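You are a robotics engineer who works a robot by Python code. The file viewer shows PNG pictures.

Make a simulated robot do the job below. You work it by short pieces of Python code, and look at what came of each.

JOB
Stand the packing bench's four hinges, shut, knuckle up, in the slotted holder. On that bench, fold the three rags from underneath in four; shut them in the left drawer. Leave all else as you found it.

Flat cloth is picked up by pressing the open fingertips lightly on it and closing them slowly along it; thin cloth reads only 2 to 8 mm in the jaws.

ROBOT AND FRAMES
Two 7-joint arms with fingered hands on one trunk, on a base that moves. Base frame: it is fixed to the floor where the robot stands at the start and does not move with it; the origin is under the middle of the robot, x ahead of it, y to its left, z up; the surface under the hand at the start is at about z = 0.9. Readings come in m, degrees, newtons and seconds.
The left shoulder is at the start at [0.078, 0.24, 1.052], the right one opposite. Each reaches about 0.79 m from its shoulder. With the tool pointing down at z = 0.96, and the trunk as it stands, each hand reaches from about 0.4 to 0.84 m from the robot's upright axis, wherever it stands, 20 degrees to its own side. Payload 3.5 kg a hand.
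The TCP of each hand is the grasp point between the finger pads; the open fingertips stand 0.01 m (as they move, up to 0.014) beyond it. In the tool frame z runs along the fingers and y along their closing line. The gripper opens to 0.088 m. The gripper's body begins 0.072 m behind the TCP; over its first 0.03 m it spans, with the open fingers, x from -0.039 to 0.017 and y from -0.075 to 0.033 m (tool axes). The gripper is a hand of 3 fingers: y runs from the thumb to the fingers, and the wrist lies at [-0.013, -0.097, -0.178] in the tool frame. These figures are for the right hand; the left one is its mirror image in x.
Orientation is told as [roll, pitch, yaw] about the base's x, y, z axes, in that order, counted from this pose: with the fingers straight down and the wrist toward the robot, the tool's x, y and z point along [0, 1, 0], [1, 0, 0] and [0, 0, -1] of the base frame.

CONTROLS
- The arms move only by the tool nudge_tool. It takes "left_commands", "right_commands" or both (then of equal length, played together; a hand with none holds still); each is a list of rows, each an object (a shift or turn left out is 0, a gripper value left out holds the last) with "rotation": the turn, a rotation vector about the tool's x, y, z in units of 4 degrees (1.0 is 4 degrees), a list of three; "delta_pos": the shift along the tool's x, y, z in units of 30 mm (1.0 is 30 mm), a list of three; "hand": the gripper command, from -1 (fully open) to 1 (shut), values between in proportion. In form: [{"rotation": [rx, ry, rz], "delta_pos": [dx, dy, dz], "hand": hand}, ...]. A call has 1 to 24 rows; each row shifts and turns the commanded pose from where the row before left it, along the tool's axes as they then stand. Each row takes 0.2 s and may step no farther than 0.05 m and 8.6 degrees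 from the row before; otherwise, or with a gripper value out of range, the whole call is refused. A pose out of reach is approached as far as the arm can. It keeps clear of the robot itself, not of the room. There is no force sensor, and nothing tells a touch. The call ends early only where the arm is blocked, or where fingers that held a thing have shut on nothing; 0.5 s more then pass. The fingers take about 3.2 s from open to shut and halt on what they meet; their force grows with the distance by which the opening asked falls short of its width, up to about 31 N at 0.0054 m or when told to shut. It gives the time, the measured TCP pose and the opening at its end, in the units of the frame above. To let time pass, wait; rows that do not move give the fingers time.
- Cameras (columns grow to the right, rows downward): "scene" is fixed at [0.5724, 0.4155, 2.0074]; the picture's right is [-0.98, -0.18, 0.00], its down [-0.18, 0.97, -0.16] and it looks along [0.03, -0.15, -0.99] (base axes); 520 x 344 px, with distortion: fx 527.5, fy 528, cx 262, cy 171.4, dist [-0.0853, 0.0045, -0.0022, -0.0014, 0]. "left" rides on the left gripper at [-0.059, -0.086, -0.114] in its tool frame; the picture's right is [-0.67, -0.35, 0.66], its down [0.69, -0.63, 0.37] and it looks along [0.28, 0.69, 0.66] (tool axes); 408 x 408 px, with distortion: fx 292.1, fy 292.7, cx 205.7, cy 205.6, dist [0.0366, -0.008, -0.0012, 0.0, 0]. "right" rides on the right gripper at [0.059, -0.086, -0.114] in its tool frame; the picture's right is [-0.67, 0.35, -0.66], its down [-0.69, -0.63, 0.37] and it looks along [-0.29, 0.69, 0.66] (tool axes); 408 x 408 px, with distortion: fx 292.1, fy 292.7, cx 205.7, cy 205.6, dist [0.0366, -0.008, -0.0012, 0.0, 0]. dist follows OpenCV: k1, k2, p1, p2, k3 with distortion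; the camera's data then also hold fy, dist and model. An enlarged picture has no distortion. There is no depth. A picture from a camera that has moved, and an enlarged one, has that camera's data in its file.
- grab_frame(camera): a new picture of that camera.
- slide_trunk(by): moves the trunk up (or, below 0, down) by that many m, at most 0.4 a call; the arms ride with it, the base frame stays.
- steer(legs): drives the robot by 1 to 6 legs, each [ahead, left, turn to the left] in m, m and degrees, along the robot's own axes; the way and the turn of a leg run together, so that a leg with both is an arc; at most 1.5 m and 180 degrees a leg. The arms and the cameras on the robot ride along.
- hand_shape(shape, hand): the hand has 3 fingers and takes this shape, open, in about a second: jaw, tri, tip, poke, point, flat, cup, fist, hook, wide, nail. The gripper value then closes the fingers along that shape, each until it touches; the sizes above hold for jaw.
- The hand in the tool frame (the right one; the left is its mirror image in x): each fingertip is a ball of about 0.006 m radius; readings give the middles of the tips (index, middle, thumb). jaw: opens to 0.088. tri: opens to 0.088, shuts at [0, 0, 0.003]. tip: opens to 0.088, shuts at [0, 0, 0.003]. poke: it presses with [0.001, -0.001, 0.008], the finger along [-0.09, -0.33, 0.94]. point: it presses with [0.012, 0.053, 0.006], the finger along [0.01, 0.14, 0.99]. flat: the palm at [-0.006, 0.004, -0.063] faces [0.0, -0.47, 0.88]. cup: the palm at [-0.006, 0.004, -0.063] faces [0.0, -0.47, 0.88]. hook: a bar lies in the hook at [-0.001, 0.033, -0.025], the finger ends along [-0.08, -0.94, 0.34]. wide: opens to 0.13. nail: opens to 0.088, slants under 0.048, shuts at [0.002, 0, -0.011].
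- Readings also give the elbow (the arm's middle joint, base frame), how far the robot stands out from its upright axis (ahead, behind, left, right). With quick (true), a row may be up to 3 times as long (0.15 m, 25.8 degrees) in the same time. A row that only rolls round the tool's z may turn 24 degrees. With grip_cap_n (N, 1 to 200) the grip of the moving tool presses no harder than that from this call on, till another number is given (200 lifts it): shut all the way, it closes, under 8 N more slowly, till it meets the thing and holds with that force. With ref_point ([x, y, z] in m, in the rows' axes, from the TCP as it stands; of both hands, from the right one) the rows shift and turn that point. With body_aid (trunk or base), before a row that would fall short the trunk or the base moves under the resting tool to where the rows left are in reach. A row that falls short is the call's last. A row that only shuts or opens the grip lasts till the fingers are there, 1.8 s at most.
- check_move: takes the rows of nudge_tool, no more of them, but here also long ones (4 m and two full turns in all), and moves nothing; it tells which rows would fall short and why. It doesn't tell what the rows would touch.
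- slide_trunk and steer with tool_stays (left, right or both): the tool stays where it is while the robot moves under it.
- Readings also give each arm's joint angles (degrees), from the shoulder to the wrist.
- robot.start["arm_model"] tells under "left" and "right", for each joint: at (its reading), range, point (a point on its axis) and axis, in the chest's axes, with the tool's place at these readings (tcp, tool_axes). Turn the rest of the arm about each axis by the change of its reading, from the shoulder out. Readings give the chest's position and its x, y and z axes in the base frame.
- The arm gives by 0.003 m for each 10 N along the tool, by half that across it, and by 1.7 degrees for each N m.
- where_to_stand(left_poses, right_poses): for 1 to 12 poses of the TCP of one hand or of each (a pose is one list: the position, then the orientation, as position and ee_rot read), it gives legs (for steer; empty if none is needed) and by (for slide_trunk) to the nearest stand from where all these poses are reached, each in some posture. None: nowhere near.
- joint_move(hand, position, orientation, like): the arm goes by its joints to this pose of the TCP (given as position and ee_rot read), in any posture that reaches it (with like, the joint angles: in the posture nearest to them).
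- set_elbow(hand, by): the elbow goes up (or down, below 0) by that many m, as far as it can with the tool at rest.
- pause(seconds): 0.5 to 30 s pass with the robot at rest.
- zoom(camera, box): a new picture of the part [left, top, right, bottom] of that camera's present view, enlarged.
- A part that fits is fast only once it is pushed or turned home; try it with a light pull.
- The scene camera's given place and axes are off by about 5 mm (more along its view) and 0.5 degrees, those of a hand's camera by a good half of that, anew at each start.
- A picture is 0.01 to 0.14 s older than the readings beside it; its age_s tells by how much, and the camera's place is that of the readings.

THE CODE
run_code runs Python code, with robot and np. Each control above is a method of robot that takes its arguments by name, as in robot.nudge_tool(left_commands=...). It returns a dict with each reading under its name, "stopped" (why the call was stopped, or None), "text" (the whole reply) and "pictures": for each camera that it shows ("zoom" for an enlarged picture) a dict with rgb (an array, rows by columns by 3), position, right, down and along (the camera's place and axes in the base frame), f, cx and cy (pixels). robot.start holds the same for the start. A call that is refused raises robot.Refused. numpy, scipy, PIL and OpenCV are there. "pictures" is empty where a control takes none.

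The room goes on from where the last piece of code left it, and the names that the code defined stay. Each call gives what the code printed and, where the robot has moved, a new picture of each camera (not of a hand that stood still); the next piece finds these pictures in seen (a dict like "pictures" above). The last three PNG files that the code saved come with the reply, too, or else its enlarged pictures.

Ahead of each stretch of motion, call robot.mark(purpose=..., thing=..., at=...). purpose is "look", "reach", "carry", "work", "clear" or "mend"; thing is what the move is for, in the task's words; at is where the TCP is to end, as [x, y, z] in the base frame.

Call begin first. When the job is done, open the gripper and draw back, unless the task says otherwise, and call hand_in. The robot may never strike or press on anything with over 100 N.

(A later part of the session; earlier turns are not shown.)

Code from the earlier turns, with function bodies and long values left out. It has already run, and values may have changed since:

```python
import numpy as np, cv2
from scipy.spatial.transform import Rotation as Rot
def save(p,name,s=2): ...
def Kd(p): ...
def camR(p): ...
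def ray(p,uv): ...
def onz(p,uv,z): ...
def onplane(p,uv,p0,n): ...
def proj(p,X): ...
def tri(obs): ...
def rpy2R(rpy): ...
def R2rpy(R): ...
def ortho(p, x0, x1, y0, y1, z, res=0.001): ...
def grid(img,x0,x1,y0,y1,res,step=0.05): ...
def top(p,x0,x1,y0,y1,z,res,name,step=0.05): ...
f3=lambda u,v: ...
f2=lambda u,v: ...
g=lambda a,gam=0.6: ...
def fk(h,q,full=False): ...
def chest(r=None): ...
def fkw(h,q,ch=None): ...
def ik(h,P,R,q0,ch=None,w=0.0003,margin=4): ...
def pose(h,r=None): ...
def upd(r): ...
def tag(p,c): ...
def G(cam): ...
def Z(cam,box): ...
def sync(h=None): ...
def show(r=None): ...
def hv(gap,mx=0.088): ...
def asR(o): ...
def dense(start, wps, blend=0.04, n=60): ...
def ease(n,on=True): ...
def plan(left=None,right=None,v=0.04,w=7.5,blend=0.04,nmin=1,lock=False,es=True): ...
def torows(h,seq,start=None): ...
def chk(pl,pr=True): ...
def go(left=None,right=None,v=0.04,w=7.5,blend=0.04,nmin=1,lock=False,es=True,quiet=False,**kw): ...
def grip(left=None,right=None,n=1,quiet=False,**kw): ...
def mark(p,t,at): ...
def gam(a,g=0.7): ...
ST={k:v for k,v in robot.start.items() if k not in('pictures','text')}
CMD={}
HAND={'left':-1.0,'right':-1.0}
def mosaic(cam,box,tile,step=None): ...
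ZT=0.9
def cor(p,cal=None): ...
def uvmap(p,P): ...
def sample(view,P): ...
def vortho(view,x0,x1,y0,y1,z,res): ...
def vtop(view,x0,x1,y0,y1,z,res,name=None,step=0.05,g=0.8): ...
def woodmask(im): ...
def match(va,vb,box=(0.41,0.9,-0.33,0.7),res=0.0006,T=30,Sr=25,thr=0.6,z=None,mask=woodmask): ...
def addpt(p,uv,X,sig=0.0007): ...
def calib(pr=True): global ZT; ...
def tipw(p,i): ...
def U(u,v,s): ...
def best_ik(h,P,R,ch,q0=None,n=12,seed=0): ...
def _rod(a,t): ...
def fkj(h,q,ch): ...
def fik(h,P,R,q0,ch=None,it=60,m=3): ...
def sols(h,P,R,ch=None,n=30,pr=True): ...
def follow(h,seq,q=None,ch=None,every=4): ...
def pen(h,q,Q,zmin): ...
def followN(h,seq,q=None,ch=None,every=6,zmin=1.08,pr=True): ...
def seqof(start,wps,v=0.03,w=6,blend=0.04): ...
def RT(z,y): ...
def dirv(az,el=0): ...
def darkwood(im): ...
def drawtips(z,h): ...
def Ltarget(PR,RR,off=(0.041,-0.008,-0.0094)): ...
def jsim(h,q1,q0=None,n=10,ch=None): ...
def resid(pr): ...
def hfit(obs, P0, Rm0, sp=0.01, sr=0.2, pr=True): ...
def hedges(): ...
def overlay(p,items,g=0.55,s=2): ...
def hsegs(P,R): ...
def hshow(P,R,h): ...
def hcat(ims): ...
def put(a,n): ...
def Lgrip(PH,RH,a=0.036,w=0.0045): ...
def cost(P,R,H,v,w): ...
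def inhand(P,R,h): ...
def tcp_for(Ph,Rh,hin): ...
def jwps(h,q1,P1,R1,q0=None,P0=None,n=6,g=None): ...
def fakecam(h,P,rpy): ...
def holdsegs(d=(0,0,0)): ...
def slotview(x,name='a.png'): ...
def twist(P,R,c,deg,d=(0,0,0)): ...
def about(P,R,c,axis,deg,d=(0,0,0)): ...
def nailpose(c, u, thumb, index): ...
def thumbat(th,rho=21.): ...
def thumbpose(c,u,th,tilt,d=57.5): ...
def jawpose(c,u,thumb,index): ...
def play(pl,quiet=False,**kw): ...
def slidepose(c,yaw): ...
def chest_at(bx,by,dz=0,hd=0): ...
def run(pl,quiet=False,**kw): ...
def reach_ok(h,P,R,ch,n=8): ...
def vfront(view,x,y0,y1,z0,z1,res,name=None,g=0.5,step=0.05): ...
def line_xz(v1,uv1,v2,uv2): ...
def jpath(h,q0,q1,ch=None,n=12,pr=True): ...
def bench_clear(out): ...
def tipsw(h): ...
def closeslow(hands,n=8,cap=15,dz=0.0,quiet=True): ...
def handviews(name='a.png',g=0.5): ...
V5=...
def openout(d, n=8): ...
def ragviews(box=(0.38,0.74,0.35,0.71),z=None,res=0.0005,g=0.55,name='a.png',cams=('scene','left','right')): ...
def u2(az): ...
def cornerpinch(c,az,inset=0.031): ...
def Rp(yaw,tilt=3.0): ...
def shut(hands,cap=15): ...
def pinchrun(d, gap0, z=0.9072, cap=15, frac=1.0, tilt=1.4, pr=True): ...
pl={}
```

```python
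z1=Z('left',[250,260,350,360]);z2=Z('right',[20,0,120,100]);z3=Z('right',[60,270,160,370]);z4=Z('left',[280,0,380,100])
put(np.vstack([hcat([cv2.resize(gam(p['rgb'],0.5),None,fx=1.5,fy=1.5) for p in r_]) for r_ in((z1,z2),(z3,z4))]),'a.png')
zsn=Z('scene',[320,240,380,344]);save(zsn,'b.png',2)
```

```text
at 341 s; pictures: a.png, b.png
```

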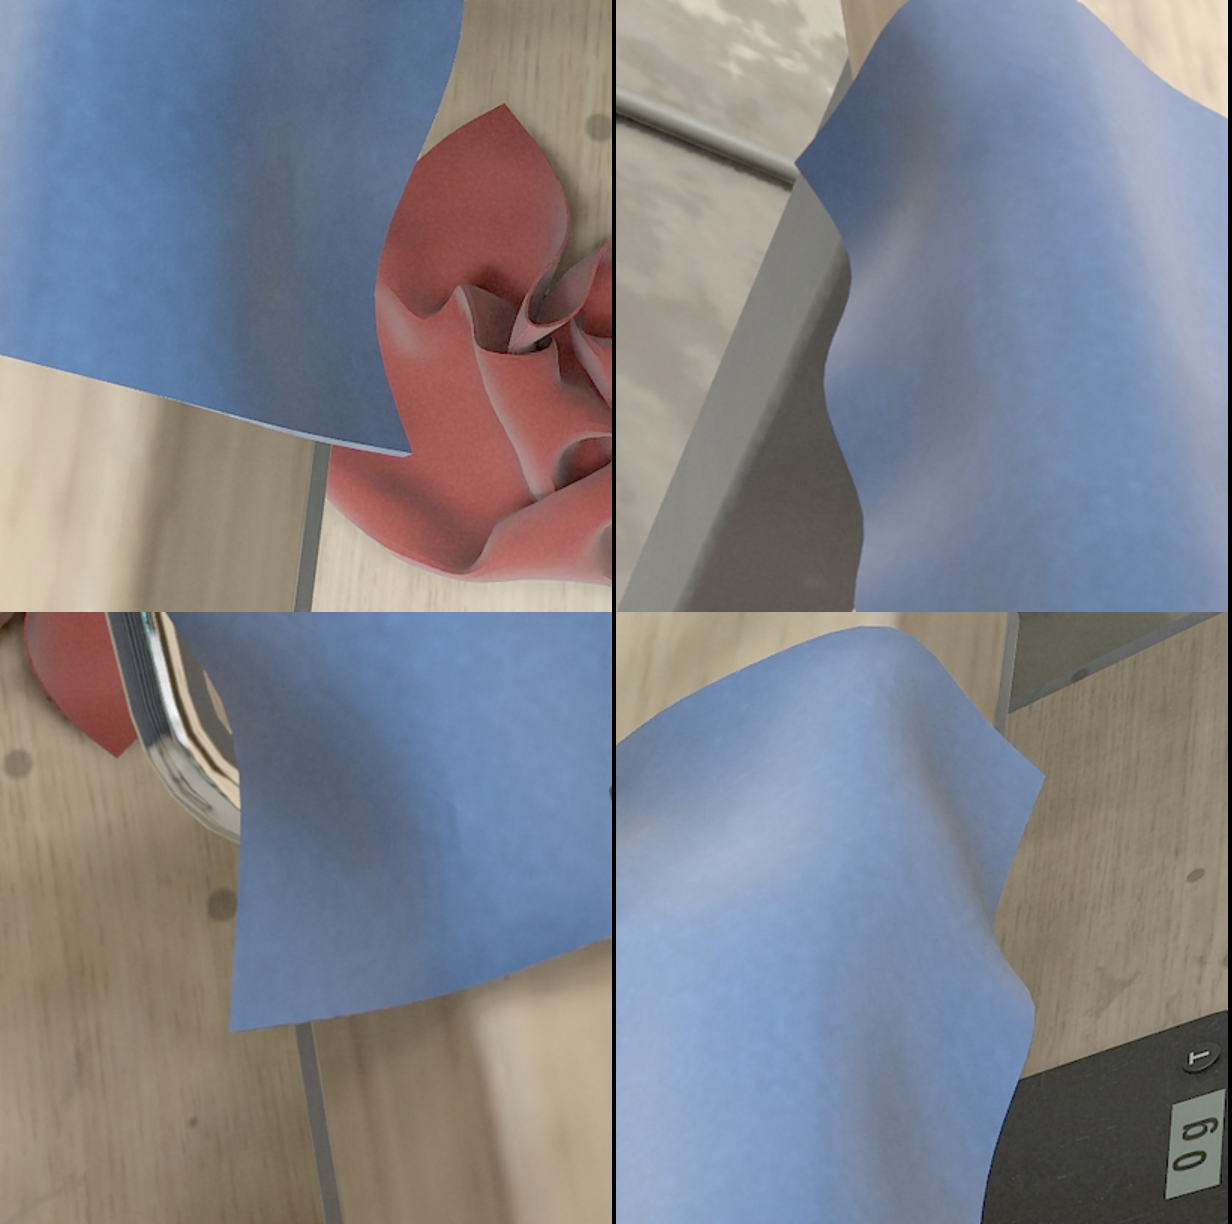

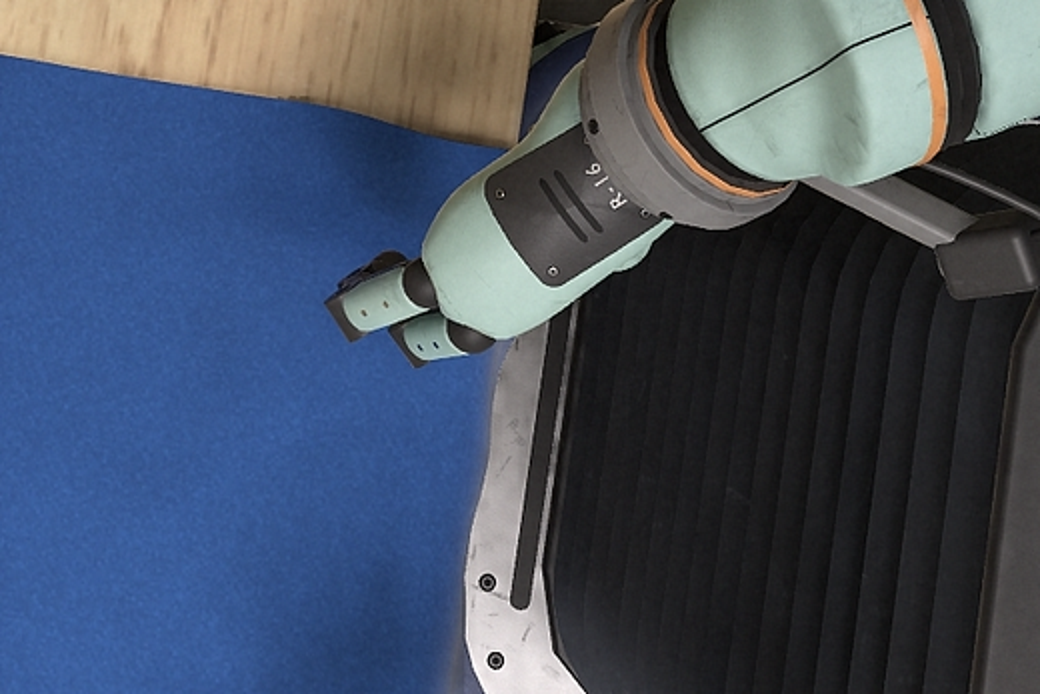

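```python
print('NL',tri([(cor(z1),U(412,454,1.5)),(cor(z2),U(795-616,162,1.5))]))
print('NR',tri([(cor(z3),U(230,1032-612,1.5)),(cor(z4),U(1046-616,776-612,1.5))]))
print('bench face bottom',onplane(cor(z1),U(305,530,1.5),[0.395,0,0],[1,0,0]),onplane(cor(z3),U(330,1110-612,1.5),[0.395,0,0],[1,0,0]))
def edgepts(p,uvs,s,x):
    return np.round([onplane(cor(p),U(u,v,s),[x,0,0],[1,0,0]) for u,v in uvs],4)
print(edgepts(z1,[(412,454),(376,300),(415,165),(462,30)],1.5,0.386))
print(edgepts(z3,[(230,420),(240,230),(225,90)],1.5,0.386))
```

```text
NL (array([0.38398915, 0.65919093, 0.86664083]), [0.00020579277880416094, 0.00020579277880409088])
NR (array([0.38432206, 0.40850304, 0.86964667]), [6.0404055337688905e-05, 6.040405533772738e-05])
bench face bottom [0.395      0.66901138 0.86396424] [0.395      0.39821482 0.86588027]
[[0.386  0.6592 0.8614]
 [0.386  0.6458 0.8738]
 [0.386  0.6313 0.8685]
 [0.386  0.6149 0.8606]]
[[0.386  0.4084 0.8659]
 [0.386  0.4257 0.8746]
 [0.386  0.4394 0.876 ]]
at 341 s; pictures: none, as the robot has not moved
```

```python
def Re(yaw,th): return rpy2R([0,0,yaw])@Rot.from_euler('x',-th,degrees=True).as_matrix()
print(R2rpy(Re(-25,50)),Re(0,50)[:,2],Re(0,50)[:,1])
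def pz(P,R): return [float(x) for x in list(P)+list(R2rpy(R))]
yl,yr=0.636,0.432
for th in (45,55):
  for yw in (15,30):
    r=robot.where_to_stand(left_poses=[pz([0.385,yl,0.9],Re(-yw,th)),pz([0.36,yl,0.875],Re(-yw,th))],right_poses=[pz([0.385,yr,0.9],Re(yw,th)),pz([0.36,yr,0.875],Re(yw,th))]);print(th,yw,r['legs'],r['by'])
qL=np.array(ST['left_joint angles']);qR=np.array(ST['right_joint angles'])
for bx in (0.02,-0.03):
    ch=chest_at(bx,0.53);print('base',bx)
    for h,q,y_,sg in(('left',qL,yl,-1),):
        wps=[([0.35,y_,0.88],Re(sg*25,50)),([0.385,y_,0.9],Re(sg*25,50)),([0.40,y_,1.0],Re(sg*15,20)),([0.45,y_,1.15],Re(0,0))]
        q2,w_,m_,j_,tr=followN(h,seqof((pose(h)[0]+[bx-0.0776,0,0],pose(h)[1]),wps),q,ch,zmin=0,every=5);print(w_,m_,j_)
    for yw in (45,60,75):
        o=followN('left',seqof(([0.45,yl,1.15],Re(0,0)),[([0.39,0.56,1.15],Re(yw,0)),([0.39,0.48,1.0],Re(yw,0)),([0.39,0.58,0.92],Re(yw,0))]),q2,ch,zmin=0,pr=False);print(' near L yaw',yw,o[0].round(0),round(o[1],4),o[2])
    for yw,tl in ((90,0),(70,0),(70,15)):
        Rr=Rot.from_euler('y',-tl,degrees=True).as_matrix()@Re(yw,0)
        o=followN('right',seqof(([0.45,yr,1.15],Re(0,0)),[([0.585,0.56,1.15],Rr),([0.585,0.48,1.0],Rr),([0.585,0.58,0.92],Rr)]),q2,ch,zmin=0,pr=False);print(' far R yaw',yw,tl,o[0].round(0),round(o[1],4),o[2])
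```

```text
[  0. -50. -25.] [ 0.76604444  0.         -0.64278761] [0.64278761 0.         0.76604444]
45 15 [] 0.0
45 30 [] 0.0
55 15 [] 0.0
55 30 [] 0.0
base 0.02
    4 [-21.   6. -14. 138.  45. -63. -13.] err 0.0 elb [-0.05  0.78  0.94] wr [0.22 0.74 1.03]
    9 [-24.  17. -24. 122.  49.  -6. -41.] err 0.0 elb [-0.07  0.83  0.96] wr [0.19 0.73 0.93]
    14 [-14. -20. -13. 141.  25. -79.  -4.] err 0.005 elb [-0.    0.66  0.95] wr [0.24 0.7  1.09]
    19 [  34.  -20.   -5.  136.   47. -161.   63.] err 0.0094 elb [0.2  0.64 0.99] wr [0.32 0.66 1.25]
    21 [  45.  -20.    1.  126.   41. -161.   66.] err 0.0506 elb [0.24 0.63 1.02] wr [0.35 0.64 1.29]
0.05064406566678324 3.0 39.06905046116025
 near L yaw 45 [  13.  -15.  -35.  112.   15. -153.  123.] 0.1042 3.0
 near L yaw 60 [  14.  -20.  -32.  106.   15. -161.  140.] 0.1258 3.0
 near L yaw 75 [  13.  -20.  -30.  104.   14. -161.  153.] 0.1496 3.0
 far R yaw 90 0 [ 72.   5. -38.  34. 102. -82. -40.] 0.0459 3.0
 far R yaw 70 0 [ 62.   7. -34.  54.  80. -78. -12.] 0.0446 3.0
 far R yaw 70 15 [ 58.  15. -46.  71.  68. -62.  -7.] 0.0412 3.0
base -0.03
    4 [  1.  44. -37. 135.  17. -49.  42.] err 0.0 elb [0.02 0.96 1.  ] wr [0.19 0.74 1.03]
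    9 [-13.  20. -25. 117.  -2.  -7.  16.] err 0.0 elb [-0.07  0.85  0.94] wr [0.19 0.73 0.93]
    14 [  4.  10. -19. 134.  24. -80.  32.] err 0.0 elb [0.03 0.81 0.93] wr [0.24 0.7  1.09]
    19 [  41.  -13.   -1.  125.   52. -157.   67.] err 0.0 elb [0.19 0.67 1.  ] wr [0.32 0.66 1.26]
    21 [  56.  -20.   11.  114.   42. -161.   64.] err 0.0221 elb [0.23 0.63 1.06] wr [0.36 0.65 1.31]
0.022149878965852215 3.0 19.920791216280485
 near L yaw 45 [  23.  -13.  -29.  103.   20. -150.  124.] 0.0852 3.0
 near L yaw 60 [  25.  -20.  -24.   97.   18. -158.  139.] 0.1081 3.0
 near L yaw 75 [  26.  -20.  -22.   92.   20. -161.  155.] 0.1344 3.0
 far R yaw 90 0 [ 72.  -2.  -7.  28.  74. -88. -45.] 0.0289 3.0
 far R yaw 70 0 [ 81.  -1. -37.  11.  97. -66. -40.] 0.0151 3.0
 far R yaw 70 15 [ 62.   6. -32.  50.  68. -63. -25.] 0.012 3.0
at 341 s; pictures: scene
```

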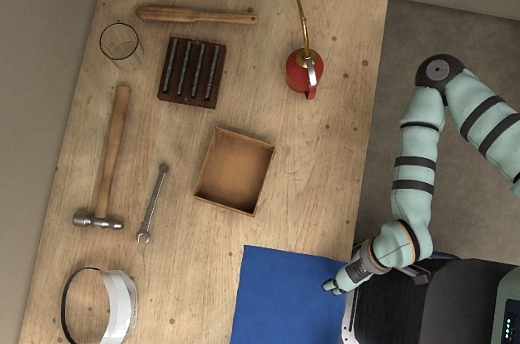

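```python
mark('reach','blue rag',[0.33,0.645,0.95])
upd(robot.steer(legs=[[-0.08,0.005,0]]));sync();show()
def tst(**k):
    pl=plan(**k);t=chk(pl,False)['text'];print(len(next(iter(pl.values()))),t.split('\nleft fingertips')[0].split('\nright fingertips')[0]);return pl
A=lambda y_,s:[([0.345,y_,0.885],Re(s*20,50)),([0.385,y_,0.885],Re(s*20,50)),([0.385,y_,0.9],Re(s*20,50))]
tst(left=A(yl,-1),right=A(yr,1),lock=True)
B=lambda y_,s:A(y_,s)+[([0.36,y_,0.98],Re(s*20,35)),([0.33,y_,1.0],Re(s*20,25)),([0.42,y_,0.98],Re(s*20,0)),([0.47,y_,0.92],Re(s*20,-20))]
tst(left=B(yl,-1),right=B(yr,1),lock=True)
B=lambda y_,s:A(y_,s)+[([0.49,y_,1.0],Re(s*20,10)),([0.59,y_,0.92],Re(s*20,-15))]
tst(left=B(yl,-1),right=B(yr,1),lock=True)
for ywl,ywr,tl in((45,70,15),(60,80,15),(75,90,20)):
    Rr=Rot.from_euler('y',-tl,degrees=True).as_matrix()@Re(ywr,0)
    tst(left=A(yl,-1)+[([0.45,yl,1.14],Re(0,10)),([0.39,0.60,1.14],Re(ywl,0)),([0.39,0.48,1.0],Re(ywl,0)),([0.39,0.58,0.92],Re(ywl,0))],
        right=A(yr,1)+[([0.45,yr,1.14],Re(10,10)),([0.585,0.60,1.14],Rr),([0.585,0.48,1.0],Rr),([0.585,0.58,0.92],Rr)],lock=True)
```

```text
t 343.1 stopped: None base [0.0007, 0.5244, 0.3] trunk [-0.301, 0.154]
  left [0.3279, 0.644, 0.9485] [-0.1, -1.4, -45.9] gap 0.04 jaw q [53.2, 68.2, -70.9, 141.8, 54.7, -64.8, 67.5] elb [0.217, 1.004, 1.17] | off mm [0. 0. 0.] deg 0.0
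  right [0.3281, 0.4423, 0.9482] [0.0, -1.4, 43.8] gap 0.0403 jaw q [49.7, 56.9, -65.8, 140.4, 56.8, -79.1, 73.8] elb [0.237, 0.077, 1.123] | off mm [0. 0. 0.] deg 0.0
10 every row is in reach
20 left hand would fall short: row 12, 13 (row 12: joint 4 at its end (1 is at the shoulder); short by 0.02 m and 4.0 degrees; another posture of the arm reaches the last pose; with body_aid the robot looks for a place from which the rows are in reach)
right hand would fall short: row 12, 13 (row 12: joint 4 at its end (1 is at the shoulder); short by 0.016 m and 4.0 degrees; another posture of the arm reaches the last pose; with body_aid the robot looks for a place from which the rows are in reach)
19 every row is in reach
32 left hand would fall short: row 21, 22, 23, 24 (row 21: the arm would meet the robot's body; short by 0.026 m and 0.0 degrees; another posture of the arm reaches the last pose; with body_aid the robot looks for a place from which the rows are in reach)
33 left hand would fall short: row 21, 22, 23, 24 (row 21: the arm would meet the robot's body; short by 0.065 m and 0.0 degrees; another posture of the arm reaches the last pose; with body_aid the robot looks for a place from which the rows are in reach)
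35 left hand would fall short: row 20, 21, 22, 23, 24 (row 20: the arm would meet the robot's body; short by 0.024 m and 0.0 degrees; another posture of the arm reaches the last pose; with body_aid the robot looks for a place from which the rows are in reach)
at 343 s; pictures: scene, right, left
```

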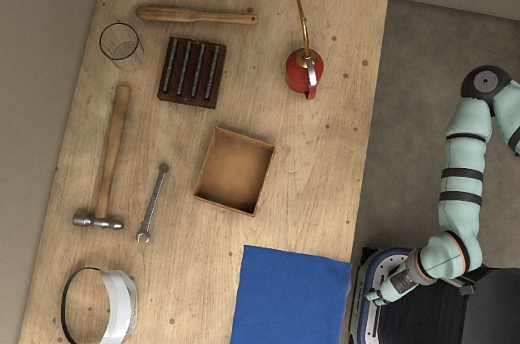

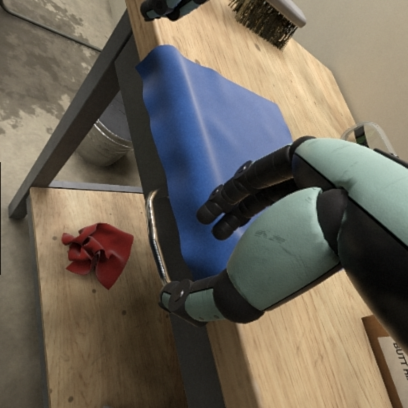

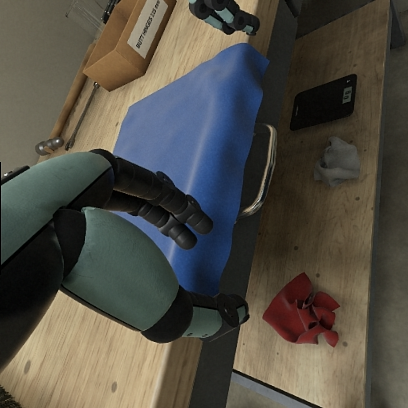

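```python
def tcp_thumb(T,R,gap): return np.array(T,float)-R@np.array([0,-(gap+0.0127)/2,0.0022])
def scoop_in(yt,yaw,th=75,gap=0.052,zt=0.852,xt=0.3875):
    R=Re(yaw,th)
    return [(tcp_thumb([xt-0.045,yt,zt+0.004],R,gap),R,hv(gap)),(tcp_thumb([xt,yt,zt],R,gap),R,hv(gap))]
ytl,ytr=0.647,0.4205
wl,wr=scoop_in(ytl,-15),scoop_in(ytr,15)
fin=lambda yt,yw:[(tcp_thumb([0.385,yt,0.894],Re(yw,70),0.004),Re(yw,70)),([0.43,yt,0.96],Re(yw,45)),([0.49,yt,1.0],Re(yw,15)),([0.585,yt,0.92],Re(yw,-15))]
tst(left=wl+fin(ytl,-15),right=wr+fin(ytr,15),lock=True)
pl=plan(left=wl,right=wr,v=0.022,lock=True,blend=0.02)
for s in pl['left']:
    R=s[1];print((s[0]+R@[0,0.032,0.003]).round(3),(s[0]+R@[0,-0.032,0.003]).round(3))
mark('reach','blue rag',wl[-1][0]);run(pl);print(tipsw('left').round(4),tipsw('right').round(4))
zl,zr=handviews('b.png')
```

```text
25 every row is in reach
[0.352 0.622 0.945] [0.306 0.666 0.94 ]
[0.355 0.623 0.943] [0.308 0.665 0.93 ]
[0.357 0.624 0.941] [0.311 0.663 0.921]
[0.359 0.626 0.94 ] [0.313 0.662 0.912]
[0.36  0.628 0.937] [0.316 0.66  0.903]
[0.361 0.63  0.935] [0.32  0.658 0.895]
[0.361 0.632 0.933] [0.324 0.656 0.886]
[0.361 0.635 0.93 ] [0.328 0.654 0.879]
[0.361 0.637 0.927] [0.333 0.651 0.872]
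[0.362 0.639 0.925] [0.339 0.649 0.866]
[0.363 0.642 0.923] [0.345 0.647 0.861]
[0.379 0.642 0.916] [0.363 0.647 0.854]
[0.396 0.642 0.915] [0.38  0.647 0.853]
[0.404 0.642 0.914] [0.388 0.647 0.852]
t 346.5 stopped: None base [0.001, 0.5243, 0.3] trunk [-0.301, 0.154]
  left [0.3941, 0.6452, 0.8835] [-0.4, -74.9, -14.6] gap 0.0504 jaw q [-4.6, 27.1, -43.5, 97.9, -115.1, -55.4, 157.3] elb [0.008, 0.884, 0.947] | off mm [ 0.6 -0.2 -0.3] deg 0.1
  right [0.394, 0.4221, 0.8837] [0.3, -74.8, 14.9] gap 0.0499 jaw q [6.3, 33.2, -59.6, 97.8, -93.3, -69.7, 150.1] elb [0.064, 0.141, 0.959] | off mm [ 0.5 -0.  -0.1] deg 0.3
[[0.4039 0.6376 0.9128]
 [0.4072 0.6505 0.9134]
 [0.388  0.6475 0.8505]] [[0.4028 0.43   0.9131]
 [0.4061 0.4159 0.9124]
 [0.3874 0.4203 0.8523]]
at 347 s; pictures: scene, right, left, b.png
```

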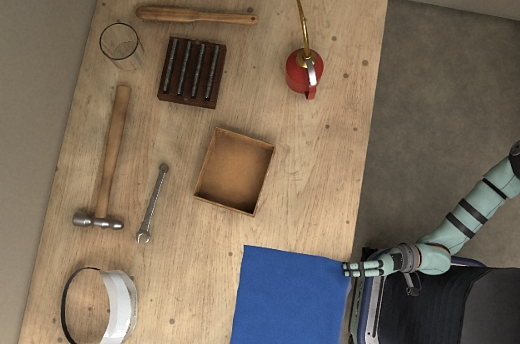

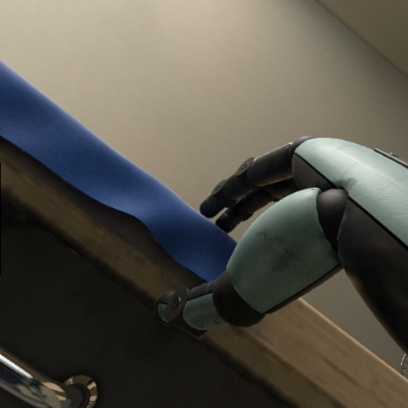

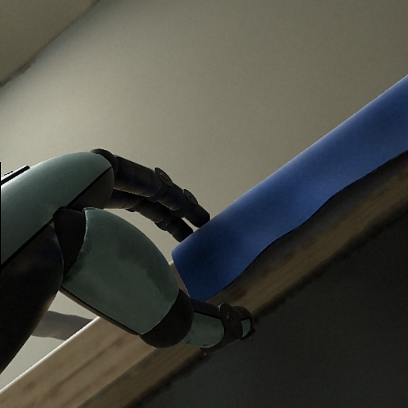

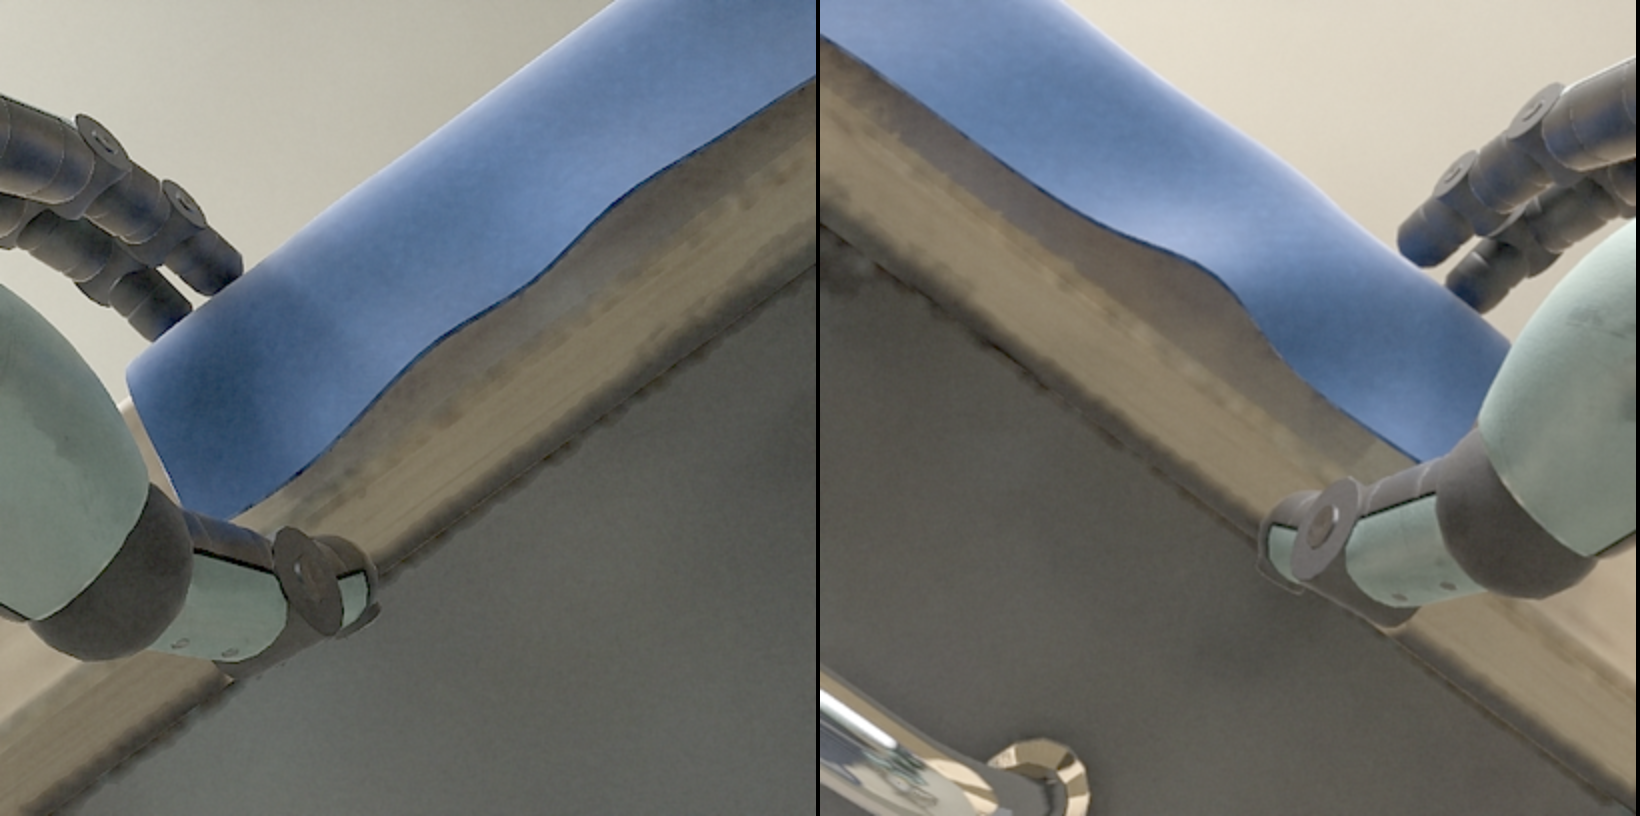

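```python
def scoop_rows(yt,yaw,th=75,gap=0.052,zt=0.852,xt=0.3875,xe=0.384,ze=0.894,n=9):
    R=Re(yaw,th);s=[]
    for i in range(n):
        t=(i+1)/n;g_=gap+(0.004-gap)*t
        s.append((tcp_thumb([xt+(xe-xt)*max(0,(t-0.55)/0.45),yt,zt+(ze-zt)*t],R,g_),R,hv(g_) if i<n-1 else 1.0))
    return s+[s[-1]]*2
def soft(pl,**kw):
    # play without raising on a false 'lost hold' report
    a={h+'_commands':torows(h,s) for h,s in pl.items()};r=upd(robot.nudge_tool(**a,**kw))
    for h,s in pl.items(): CMD[h]=[s[-1][0].copy(),s[-1][1].copy()];HAND[h]=s[-1][2]
    if r['stopped']: print('stopped:',r['stopped']);sync()
    for h in pl: print(h,'gap',ST[h+'_finger_gap'],'tips',(np.array(ST[h+'_fingertips'])*1000).round(1).tolist(),pose(h)[0],'off',((pose(h)[0]-CMD[h][0])*1000).round(1),'q',ST[h+'_joint angles'])
    return r
soft({'left':scoop_rows(ytl,-15),'right':scoop_rows(ytr,15)},grip_cap_n=15)
zl,zr=handviews('b.png');save(Z('scene',[300,235,400,305]),'a.png',2)
```

```text
left gap 0.012 tips [[-4.5, 7.0, 1.8], [8.9, 9.0, 3.2], [-0.6, -6.2, -0.1]] [0.3848 0.647  0.9019] off [ 0.8  0.  -0.7] q [-6.8, 28.6, -42.9, 103.5, -114.1, -52.9, 153.5]
right gap 0.0 tips [[5.3, 5.4, 4.7], [-9.0, 4.2, 3.9], [0.0, -9.0, 3.1]] [0.3851 0.4203 0.9026] off [ 1.1 -0.2 -0. ] q [4.9, 35.2, -59.2, 103.5, -92.2, -68.3, 146.2]
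at 349 s; pictures: scene, right, left, b.png, a.png
```

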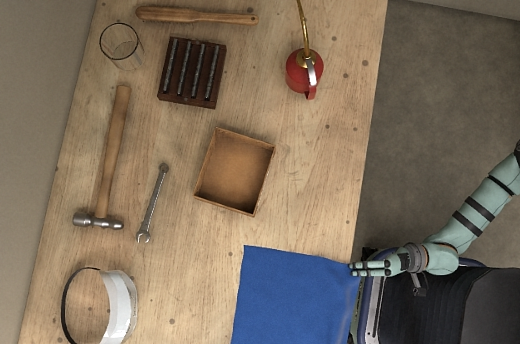

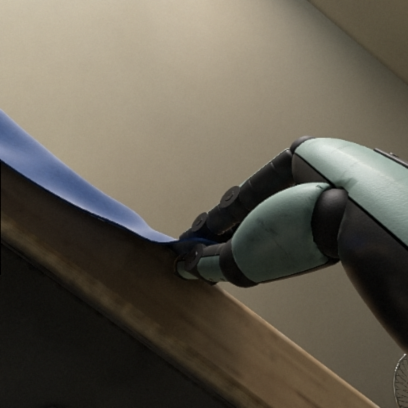

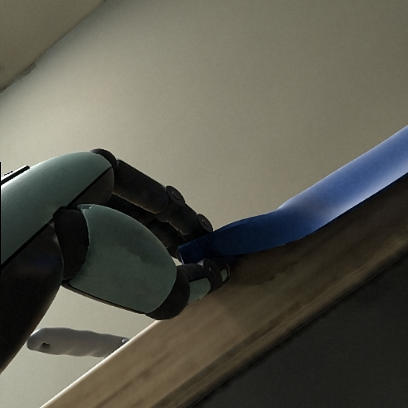

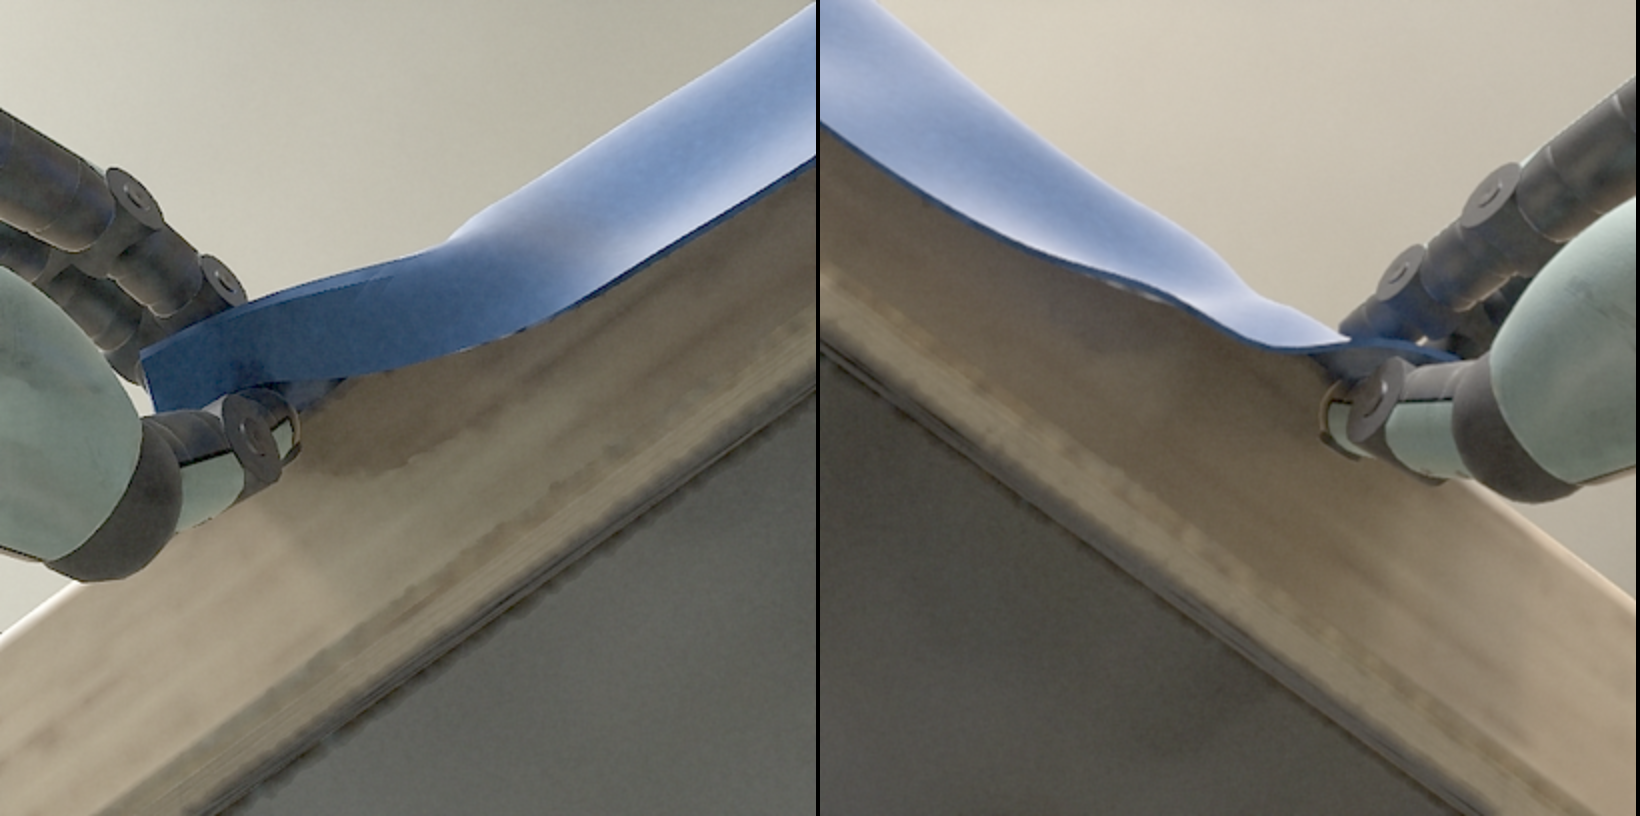

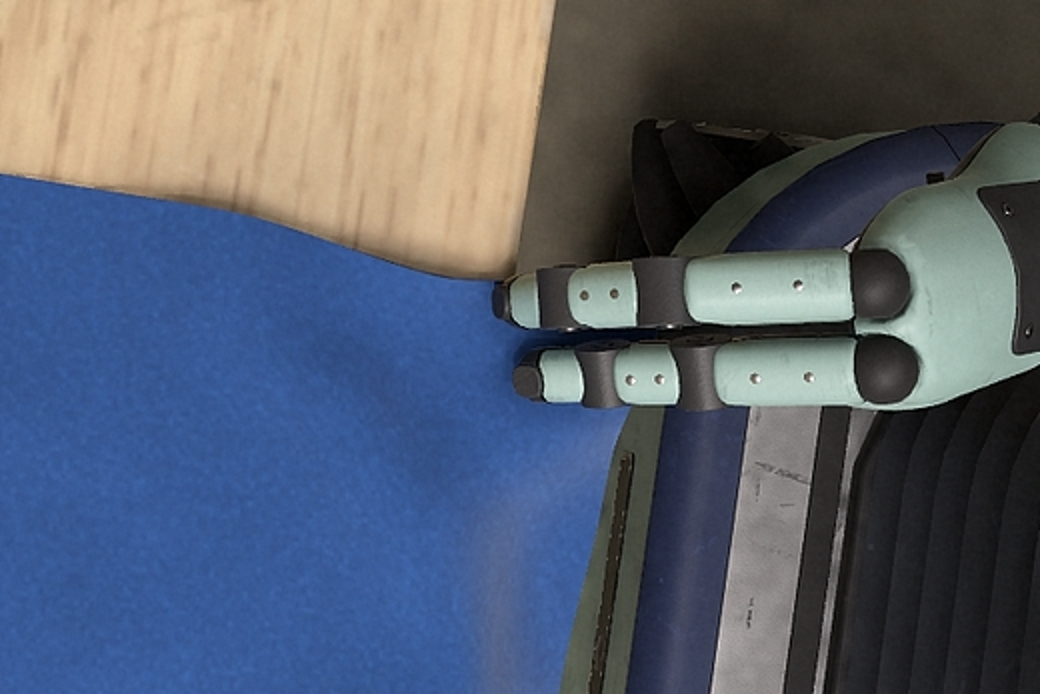

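```python
def foldwps(y0,y1,xe,yaw,x0=0.385,xc=0.49,ze=0.918):
    y=lambda t:y0+(y1-y0)*t
    return [([x0+0.002,y(0),0.925],Re(yaw,68)),([xc-0.047,y(.25),0.972],Re(yaw,42)),([xc+0.003,y(.5),0.990],Re(yaw,18)),([xe-0.036,y(.8),0.967],Re(yaw,-2)),([xe-0.004,y(1),ze+0.004],Re(yaw,-12))]
pl=plan(left=foldwps(0.647,0.6465,0.578,-15),right=foldwps(0.4205,0.4205,0.592,15),v=0.018,w=6,lock=True,blend=0.02)
mark('work','blue rag',[0.578,0.6465,0.918]);run(pl)
print(ST['left_finger_gap'],ST['right_finger_gap'])
RV=ragviews(box=(0.42,0.66,0.36,0.70),res=0.00053,z=ZT+0.002);zl,zr=handviews('b.png')
```

```text
t 354.2 stopped: None base [0.001, 0.5243, 0.3] trunk [-0.301, 0.154]
  left [0.5752, 0.6463, 0.9206] [0.2, 12.1, -15.1] gap 0.0055 jaw q [50.8, 22.8, -29.6, 77.4, 64.5, -100.3, 52.3] elb [0.285, 0.827, 1.056] | off mm [ 1.2 -0.2 -1.4] deg 0.3
  right [0.5888, 0.4207, 0.9213] [0.1, 12.1, 15.0] gap 0.0 jaw q [58.2, 26.2, -41.7, 71.9, 69.7, -91.5, 55.1] elb [0.306, 0.218, 1.0899] | off mm [ 0.8  0.2 -0.7] deg 0.1
0.0055 0.0
at 354 s; pictures: scene, right, left, a.png, b.png
```

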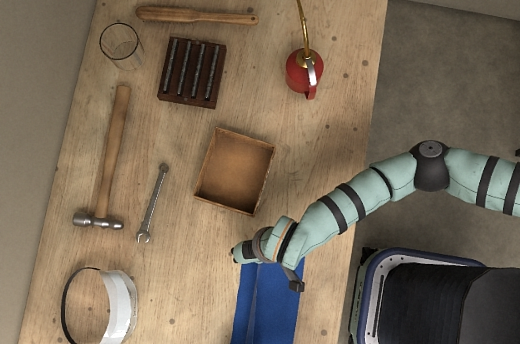

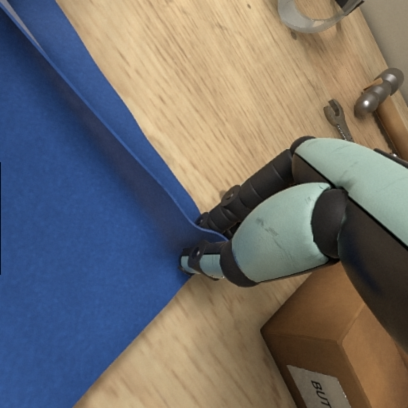

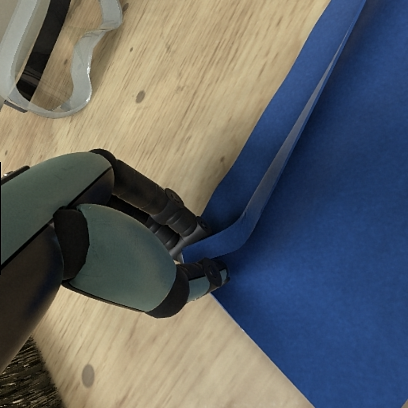

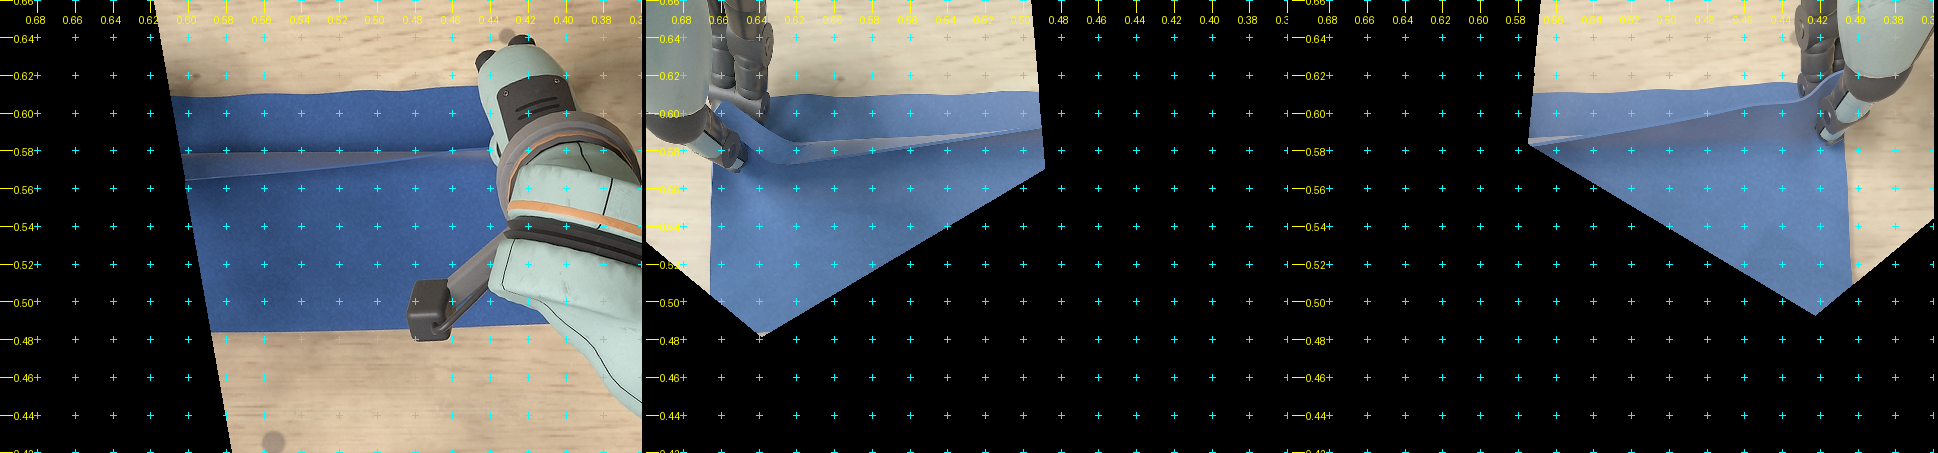

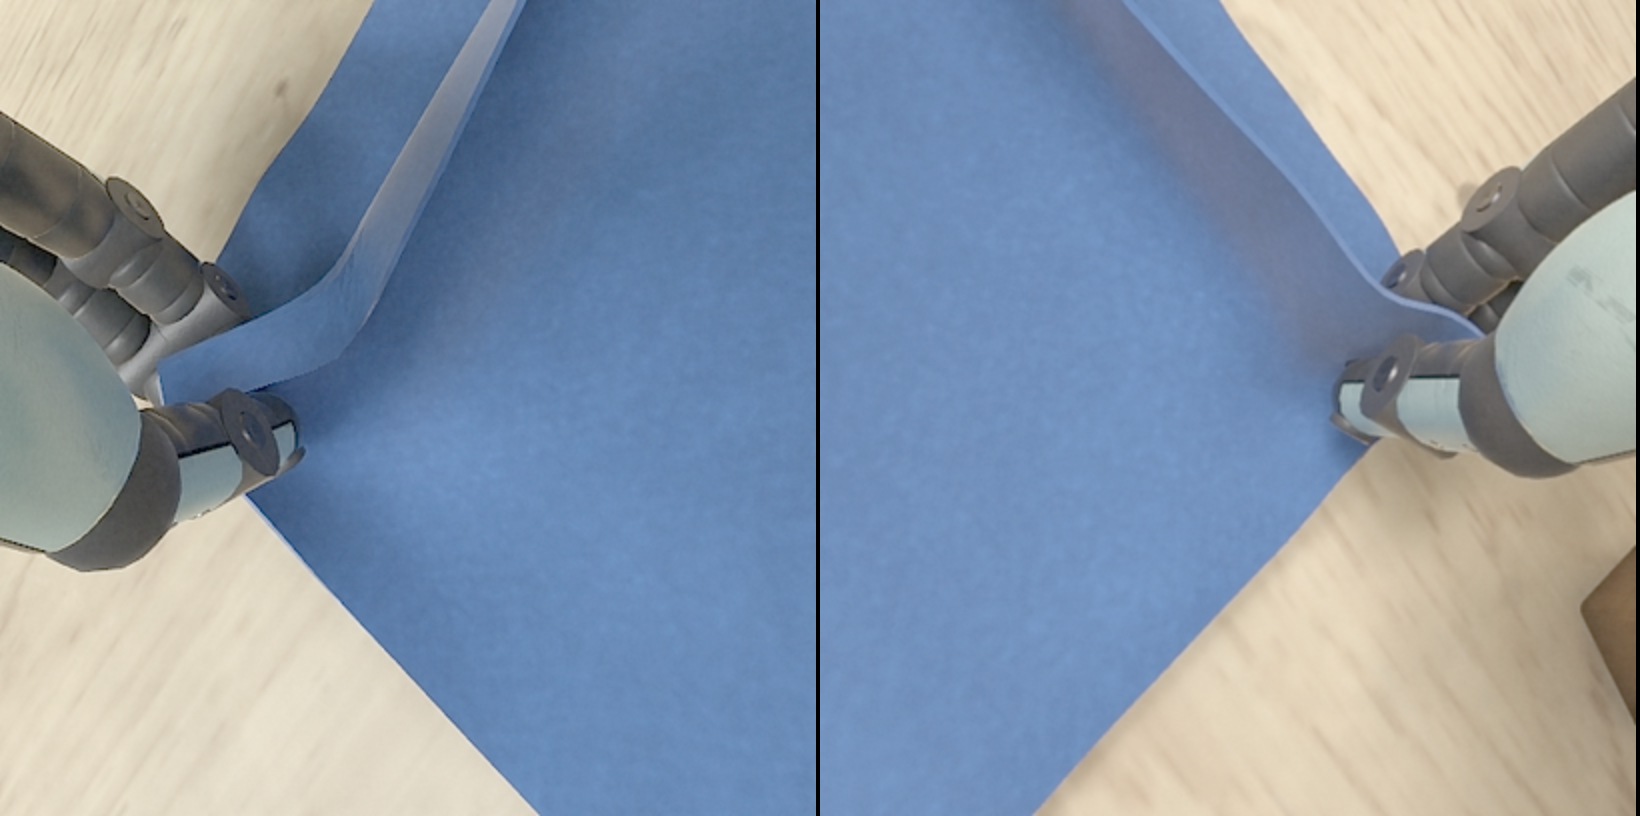

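```python
def release_fwd(h,d,fwd=0.009,zr=0.917):
    P,R=CMD[h];d=np.array(d,float);P1=P+d*fwd;P1[2]=zr
    s=[((P+P1)/2,R,1.0),(P1,R,1.0)]
    for i,(a,g_,dz) in enumerate([(0.003,0.014,0),(0.007,0.02,0),(0.012,0.024,0.001),(0.02,0.026,0.001),(0.03,0.026,0.002),(0.038,0.026,0.008),(0.04,0.028,0.025)]): s.append((P1+d*a+[0,0,dz],R,hv(g_)))
    return s
pl={h:release_fwd(h,[1,0,0]) for h in('left','right')}
mark('clear','blue rag',pl['left'][-1][0]);run(pl,quiet=True)
pl=plan(left=[([0.57,0.66,0.99],Re(-45,0),hv(0.05))],right=[([0.58,0.42,0.99],Re(45,0),hv(0.05))],v=0.03)
run(pl)
RV=ragviews(box=(0.42,0.66,0.36,0.70),res=0.00053,z=ZT+0.002)
```

```text
t 358.8 stopped: None base [0.001, 0.5243, 0.3] trunk [-0.301, 0.154]
  left [0.5709, 0.6601, 0.9893] [0.1, 0.0, -44.8] gap 0.0497 jaw q [48.8, 30.5, -21.9, 86.8, 81.6, -94.1, 18.7] elb [0.275, 0.871, 1.066] | off mm [ 0.9  0.1 -0.7] deg 0.2
  right [0.58, 0.4206, 0.9892] [0.1, 0.0, 45.2] gap 0.0483 jaw q [55.3, 33.6, -33.7, 83.4, 82.9, -84.4, 20.9] elb [0.295, 0.177, 1.096] | off mm [ 0.   0.6 -0.8] deg 0.2
at 359 s; pictures: scene, right, left, a.png
```

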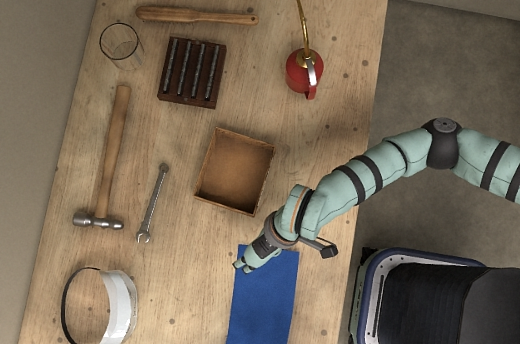

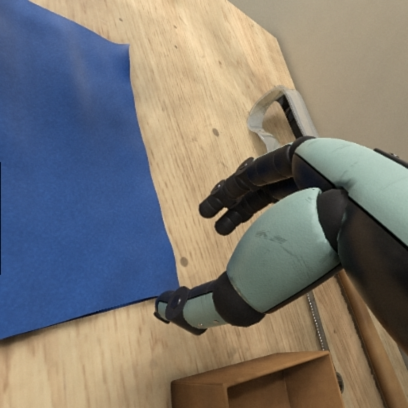

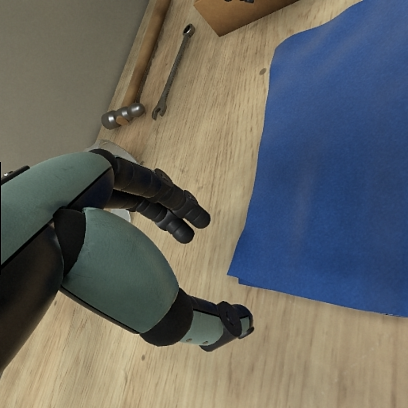

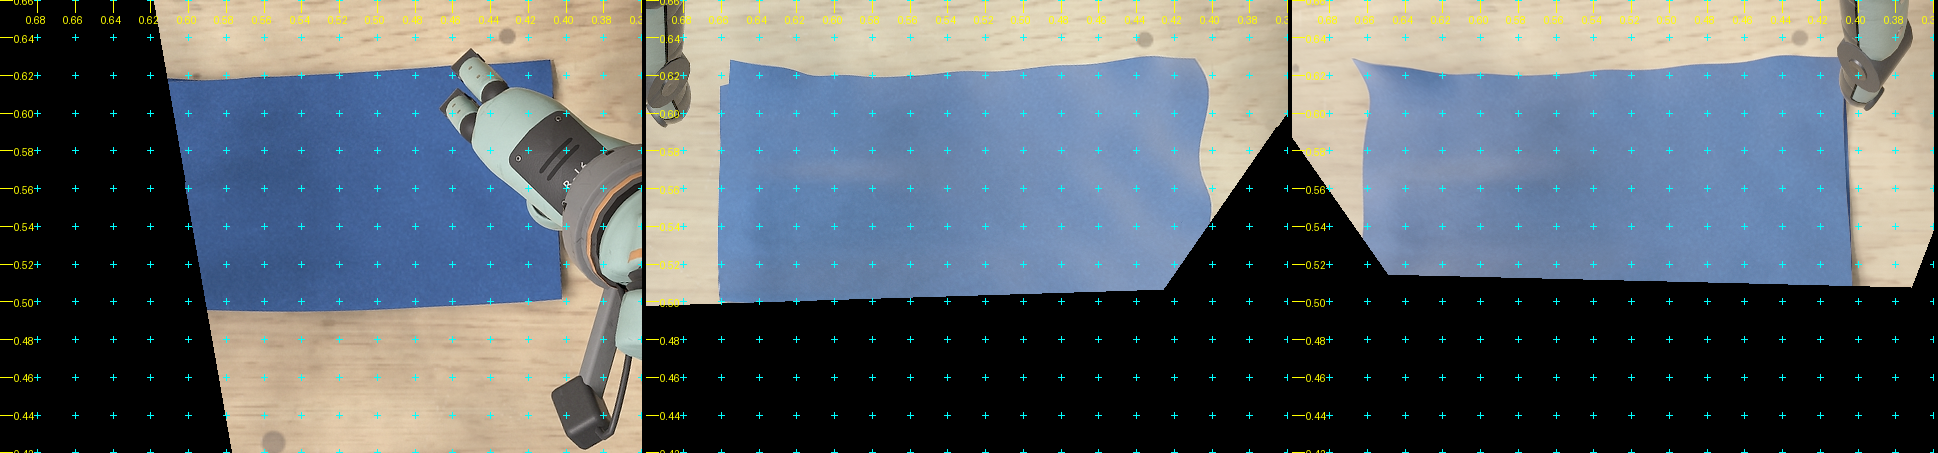

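```python
ym=0.5325
def Mposes(xn,xf,ym,z): return (np.array([xn,ym,z]),Rp(-90,0.7)),(np.array([xf,ym,z]),Rp(90,0.7))
(PLm,RLm),(PRm,RRm)=Mposes(0.520,0.598,ym,0.908)
def Mlay(P,R,x,y_end): return [(P+[0,0,0.14],R),([x,y_end-0.13,1.045],R),([x,y_end-0.015,0.92],R)]
tst(left=[(PLm+[0,0.02,0.05],RLm),(PLm,RLm)]+Mlay(PLm,RLm,0.388,0.78),right=[(PRm+[0,-0.02,0.05],RRm),(PRm,RRm)]+Mlay(PRm,RRm,0.466,0.78),lock=True)
tst(left=[(PLm+[0,0.02,0.05],RLm),(PLm,RLm),(PLm+[0,0,0.14],RLm),([0.388,0.78,1.045],RLm),([0.388,0.665,0.92],RLm)],right=[(PRm+[0,-0.02,0.05],RRm),(PRm,RRm),(PRm+[0,0,0.14],RRm),([0.466,0.78,1.045],RRm),([0.466,0.665,0.92],RRm)],lock=True)
p=V5['Rg']
g_=G('right');g2=G('left')
for nm in('R_',):
    pass
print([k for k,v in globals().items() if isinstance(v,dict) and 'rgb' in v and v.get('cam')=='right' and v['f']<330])
```

```text
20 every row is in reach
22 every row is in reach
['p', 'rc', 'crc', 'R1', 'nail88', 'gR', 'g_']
at 359 s; pictures: scene
```

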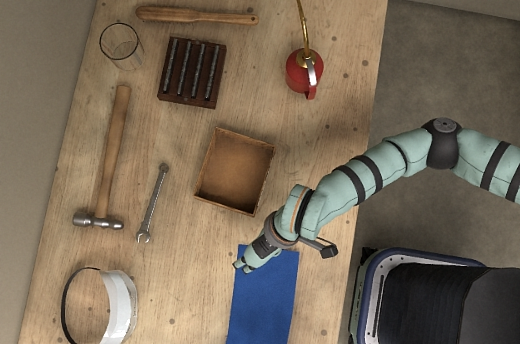

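```python
ym=0.532
(PLm,RLm),(PRm,RRm)=Mposes(0.519,0.598,ym,0.9085)
pl=plan(left=[([0.53,0.60,0.975],Rp(-75,0.7),hv(0.052)),(PLm+[0,0.0,0.03],RLm),(PLm+[0,0,0.008],RLm)],right=[([0.595,0.47,0.975],Rp(75,0.7),hv(0.052)),(PRm+[0,0,0.03],RRm),(PRm+[0,0,0.008],RRm)],v=0.025,lock=True,blend=0.02)
for h,P,R in(('left',PLm,RLm),('right',PRm,RRm)): pl[h]+=[(P+[0,0,0.003],R,hv(0.052)),(P,R,hv(0.052))]
mark('reach','blue rag',PLm);run(pl);print(tipsw('left').round(4),tipsw('right').round(4))
put(hcat([cv2.resize(gam(G(c)['rgb'],0.5),None,fx=2,fy=2) for c in('left','right')]),'a.png')
```

```text
right hand would fall short: row 9, 11 (row 9: the arm is stretched; short by 0.004 m and 0.0 degrees; the last pose is in reach with the trunk moved by -0.1 m; with body_aid the robot looks for a place from which the rows are in reach)
left fingertips at the last pose, as now bent (base frame): [[0.515, 0.501, 0.905], [0.529, 0.501, 0.905], [0.52, 0.564, 0.904]]
right fingertips at the last pose, as now bent (base frame): [[0.593, 0.564, 0.906], [0.608, 0.564, 0.906], [0.598, 0.501, 0.906]]
Traceback (most recent call last):
  File "code175", line 5, in <module>
    mark('reach','blue rag',PLm);run(pl);print(tipsw('left').round(4),tipsw('right').round(4))
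                                 ~~~^^^^
  File "code112", line 4, in run
    print(r['text']);raise RuntimeError('would fall short; nothing moved')
                     ^^^^^^^^^^^^^^^^^^^^^^^^^^^^^^^^^^^^^^^^^^^^^^^^^^^^^
RuntimeError: would fall short; nothing moved
at 359 s; pictures: scene
```

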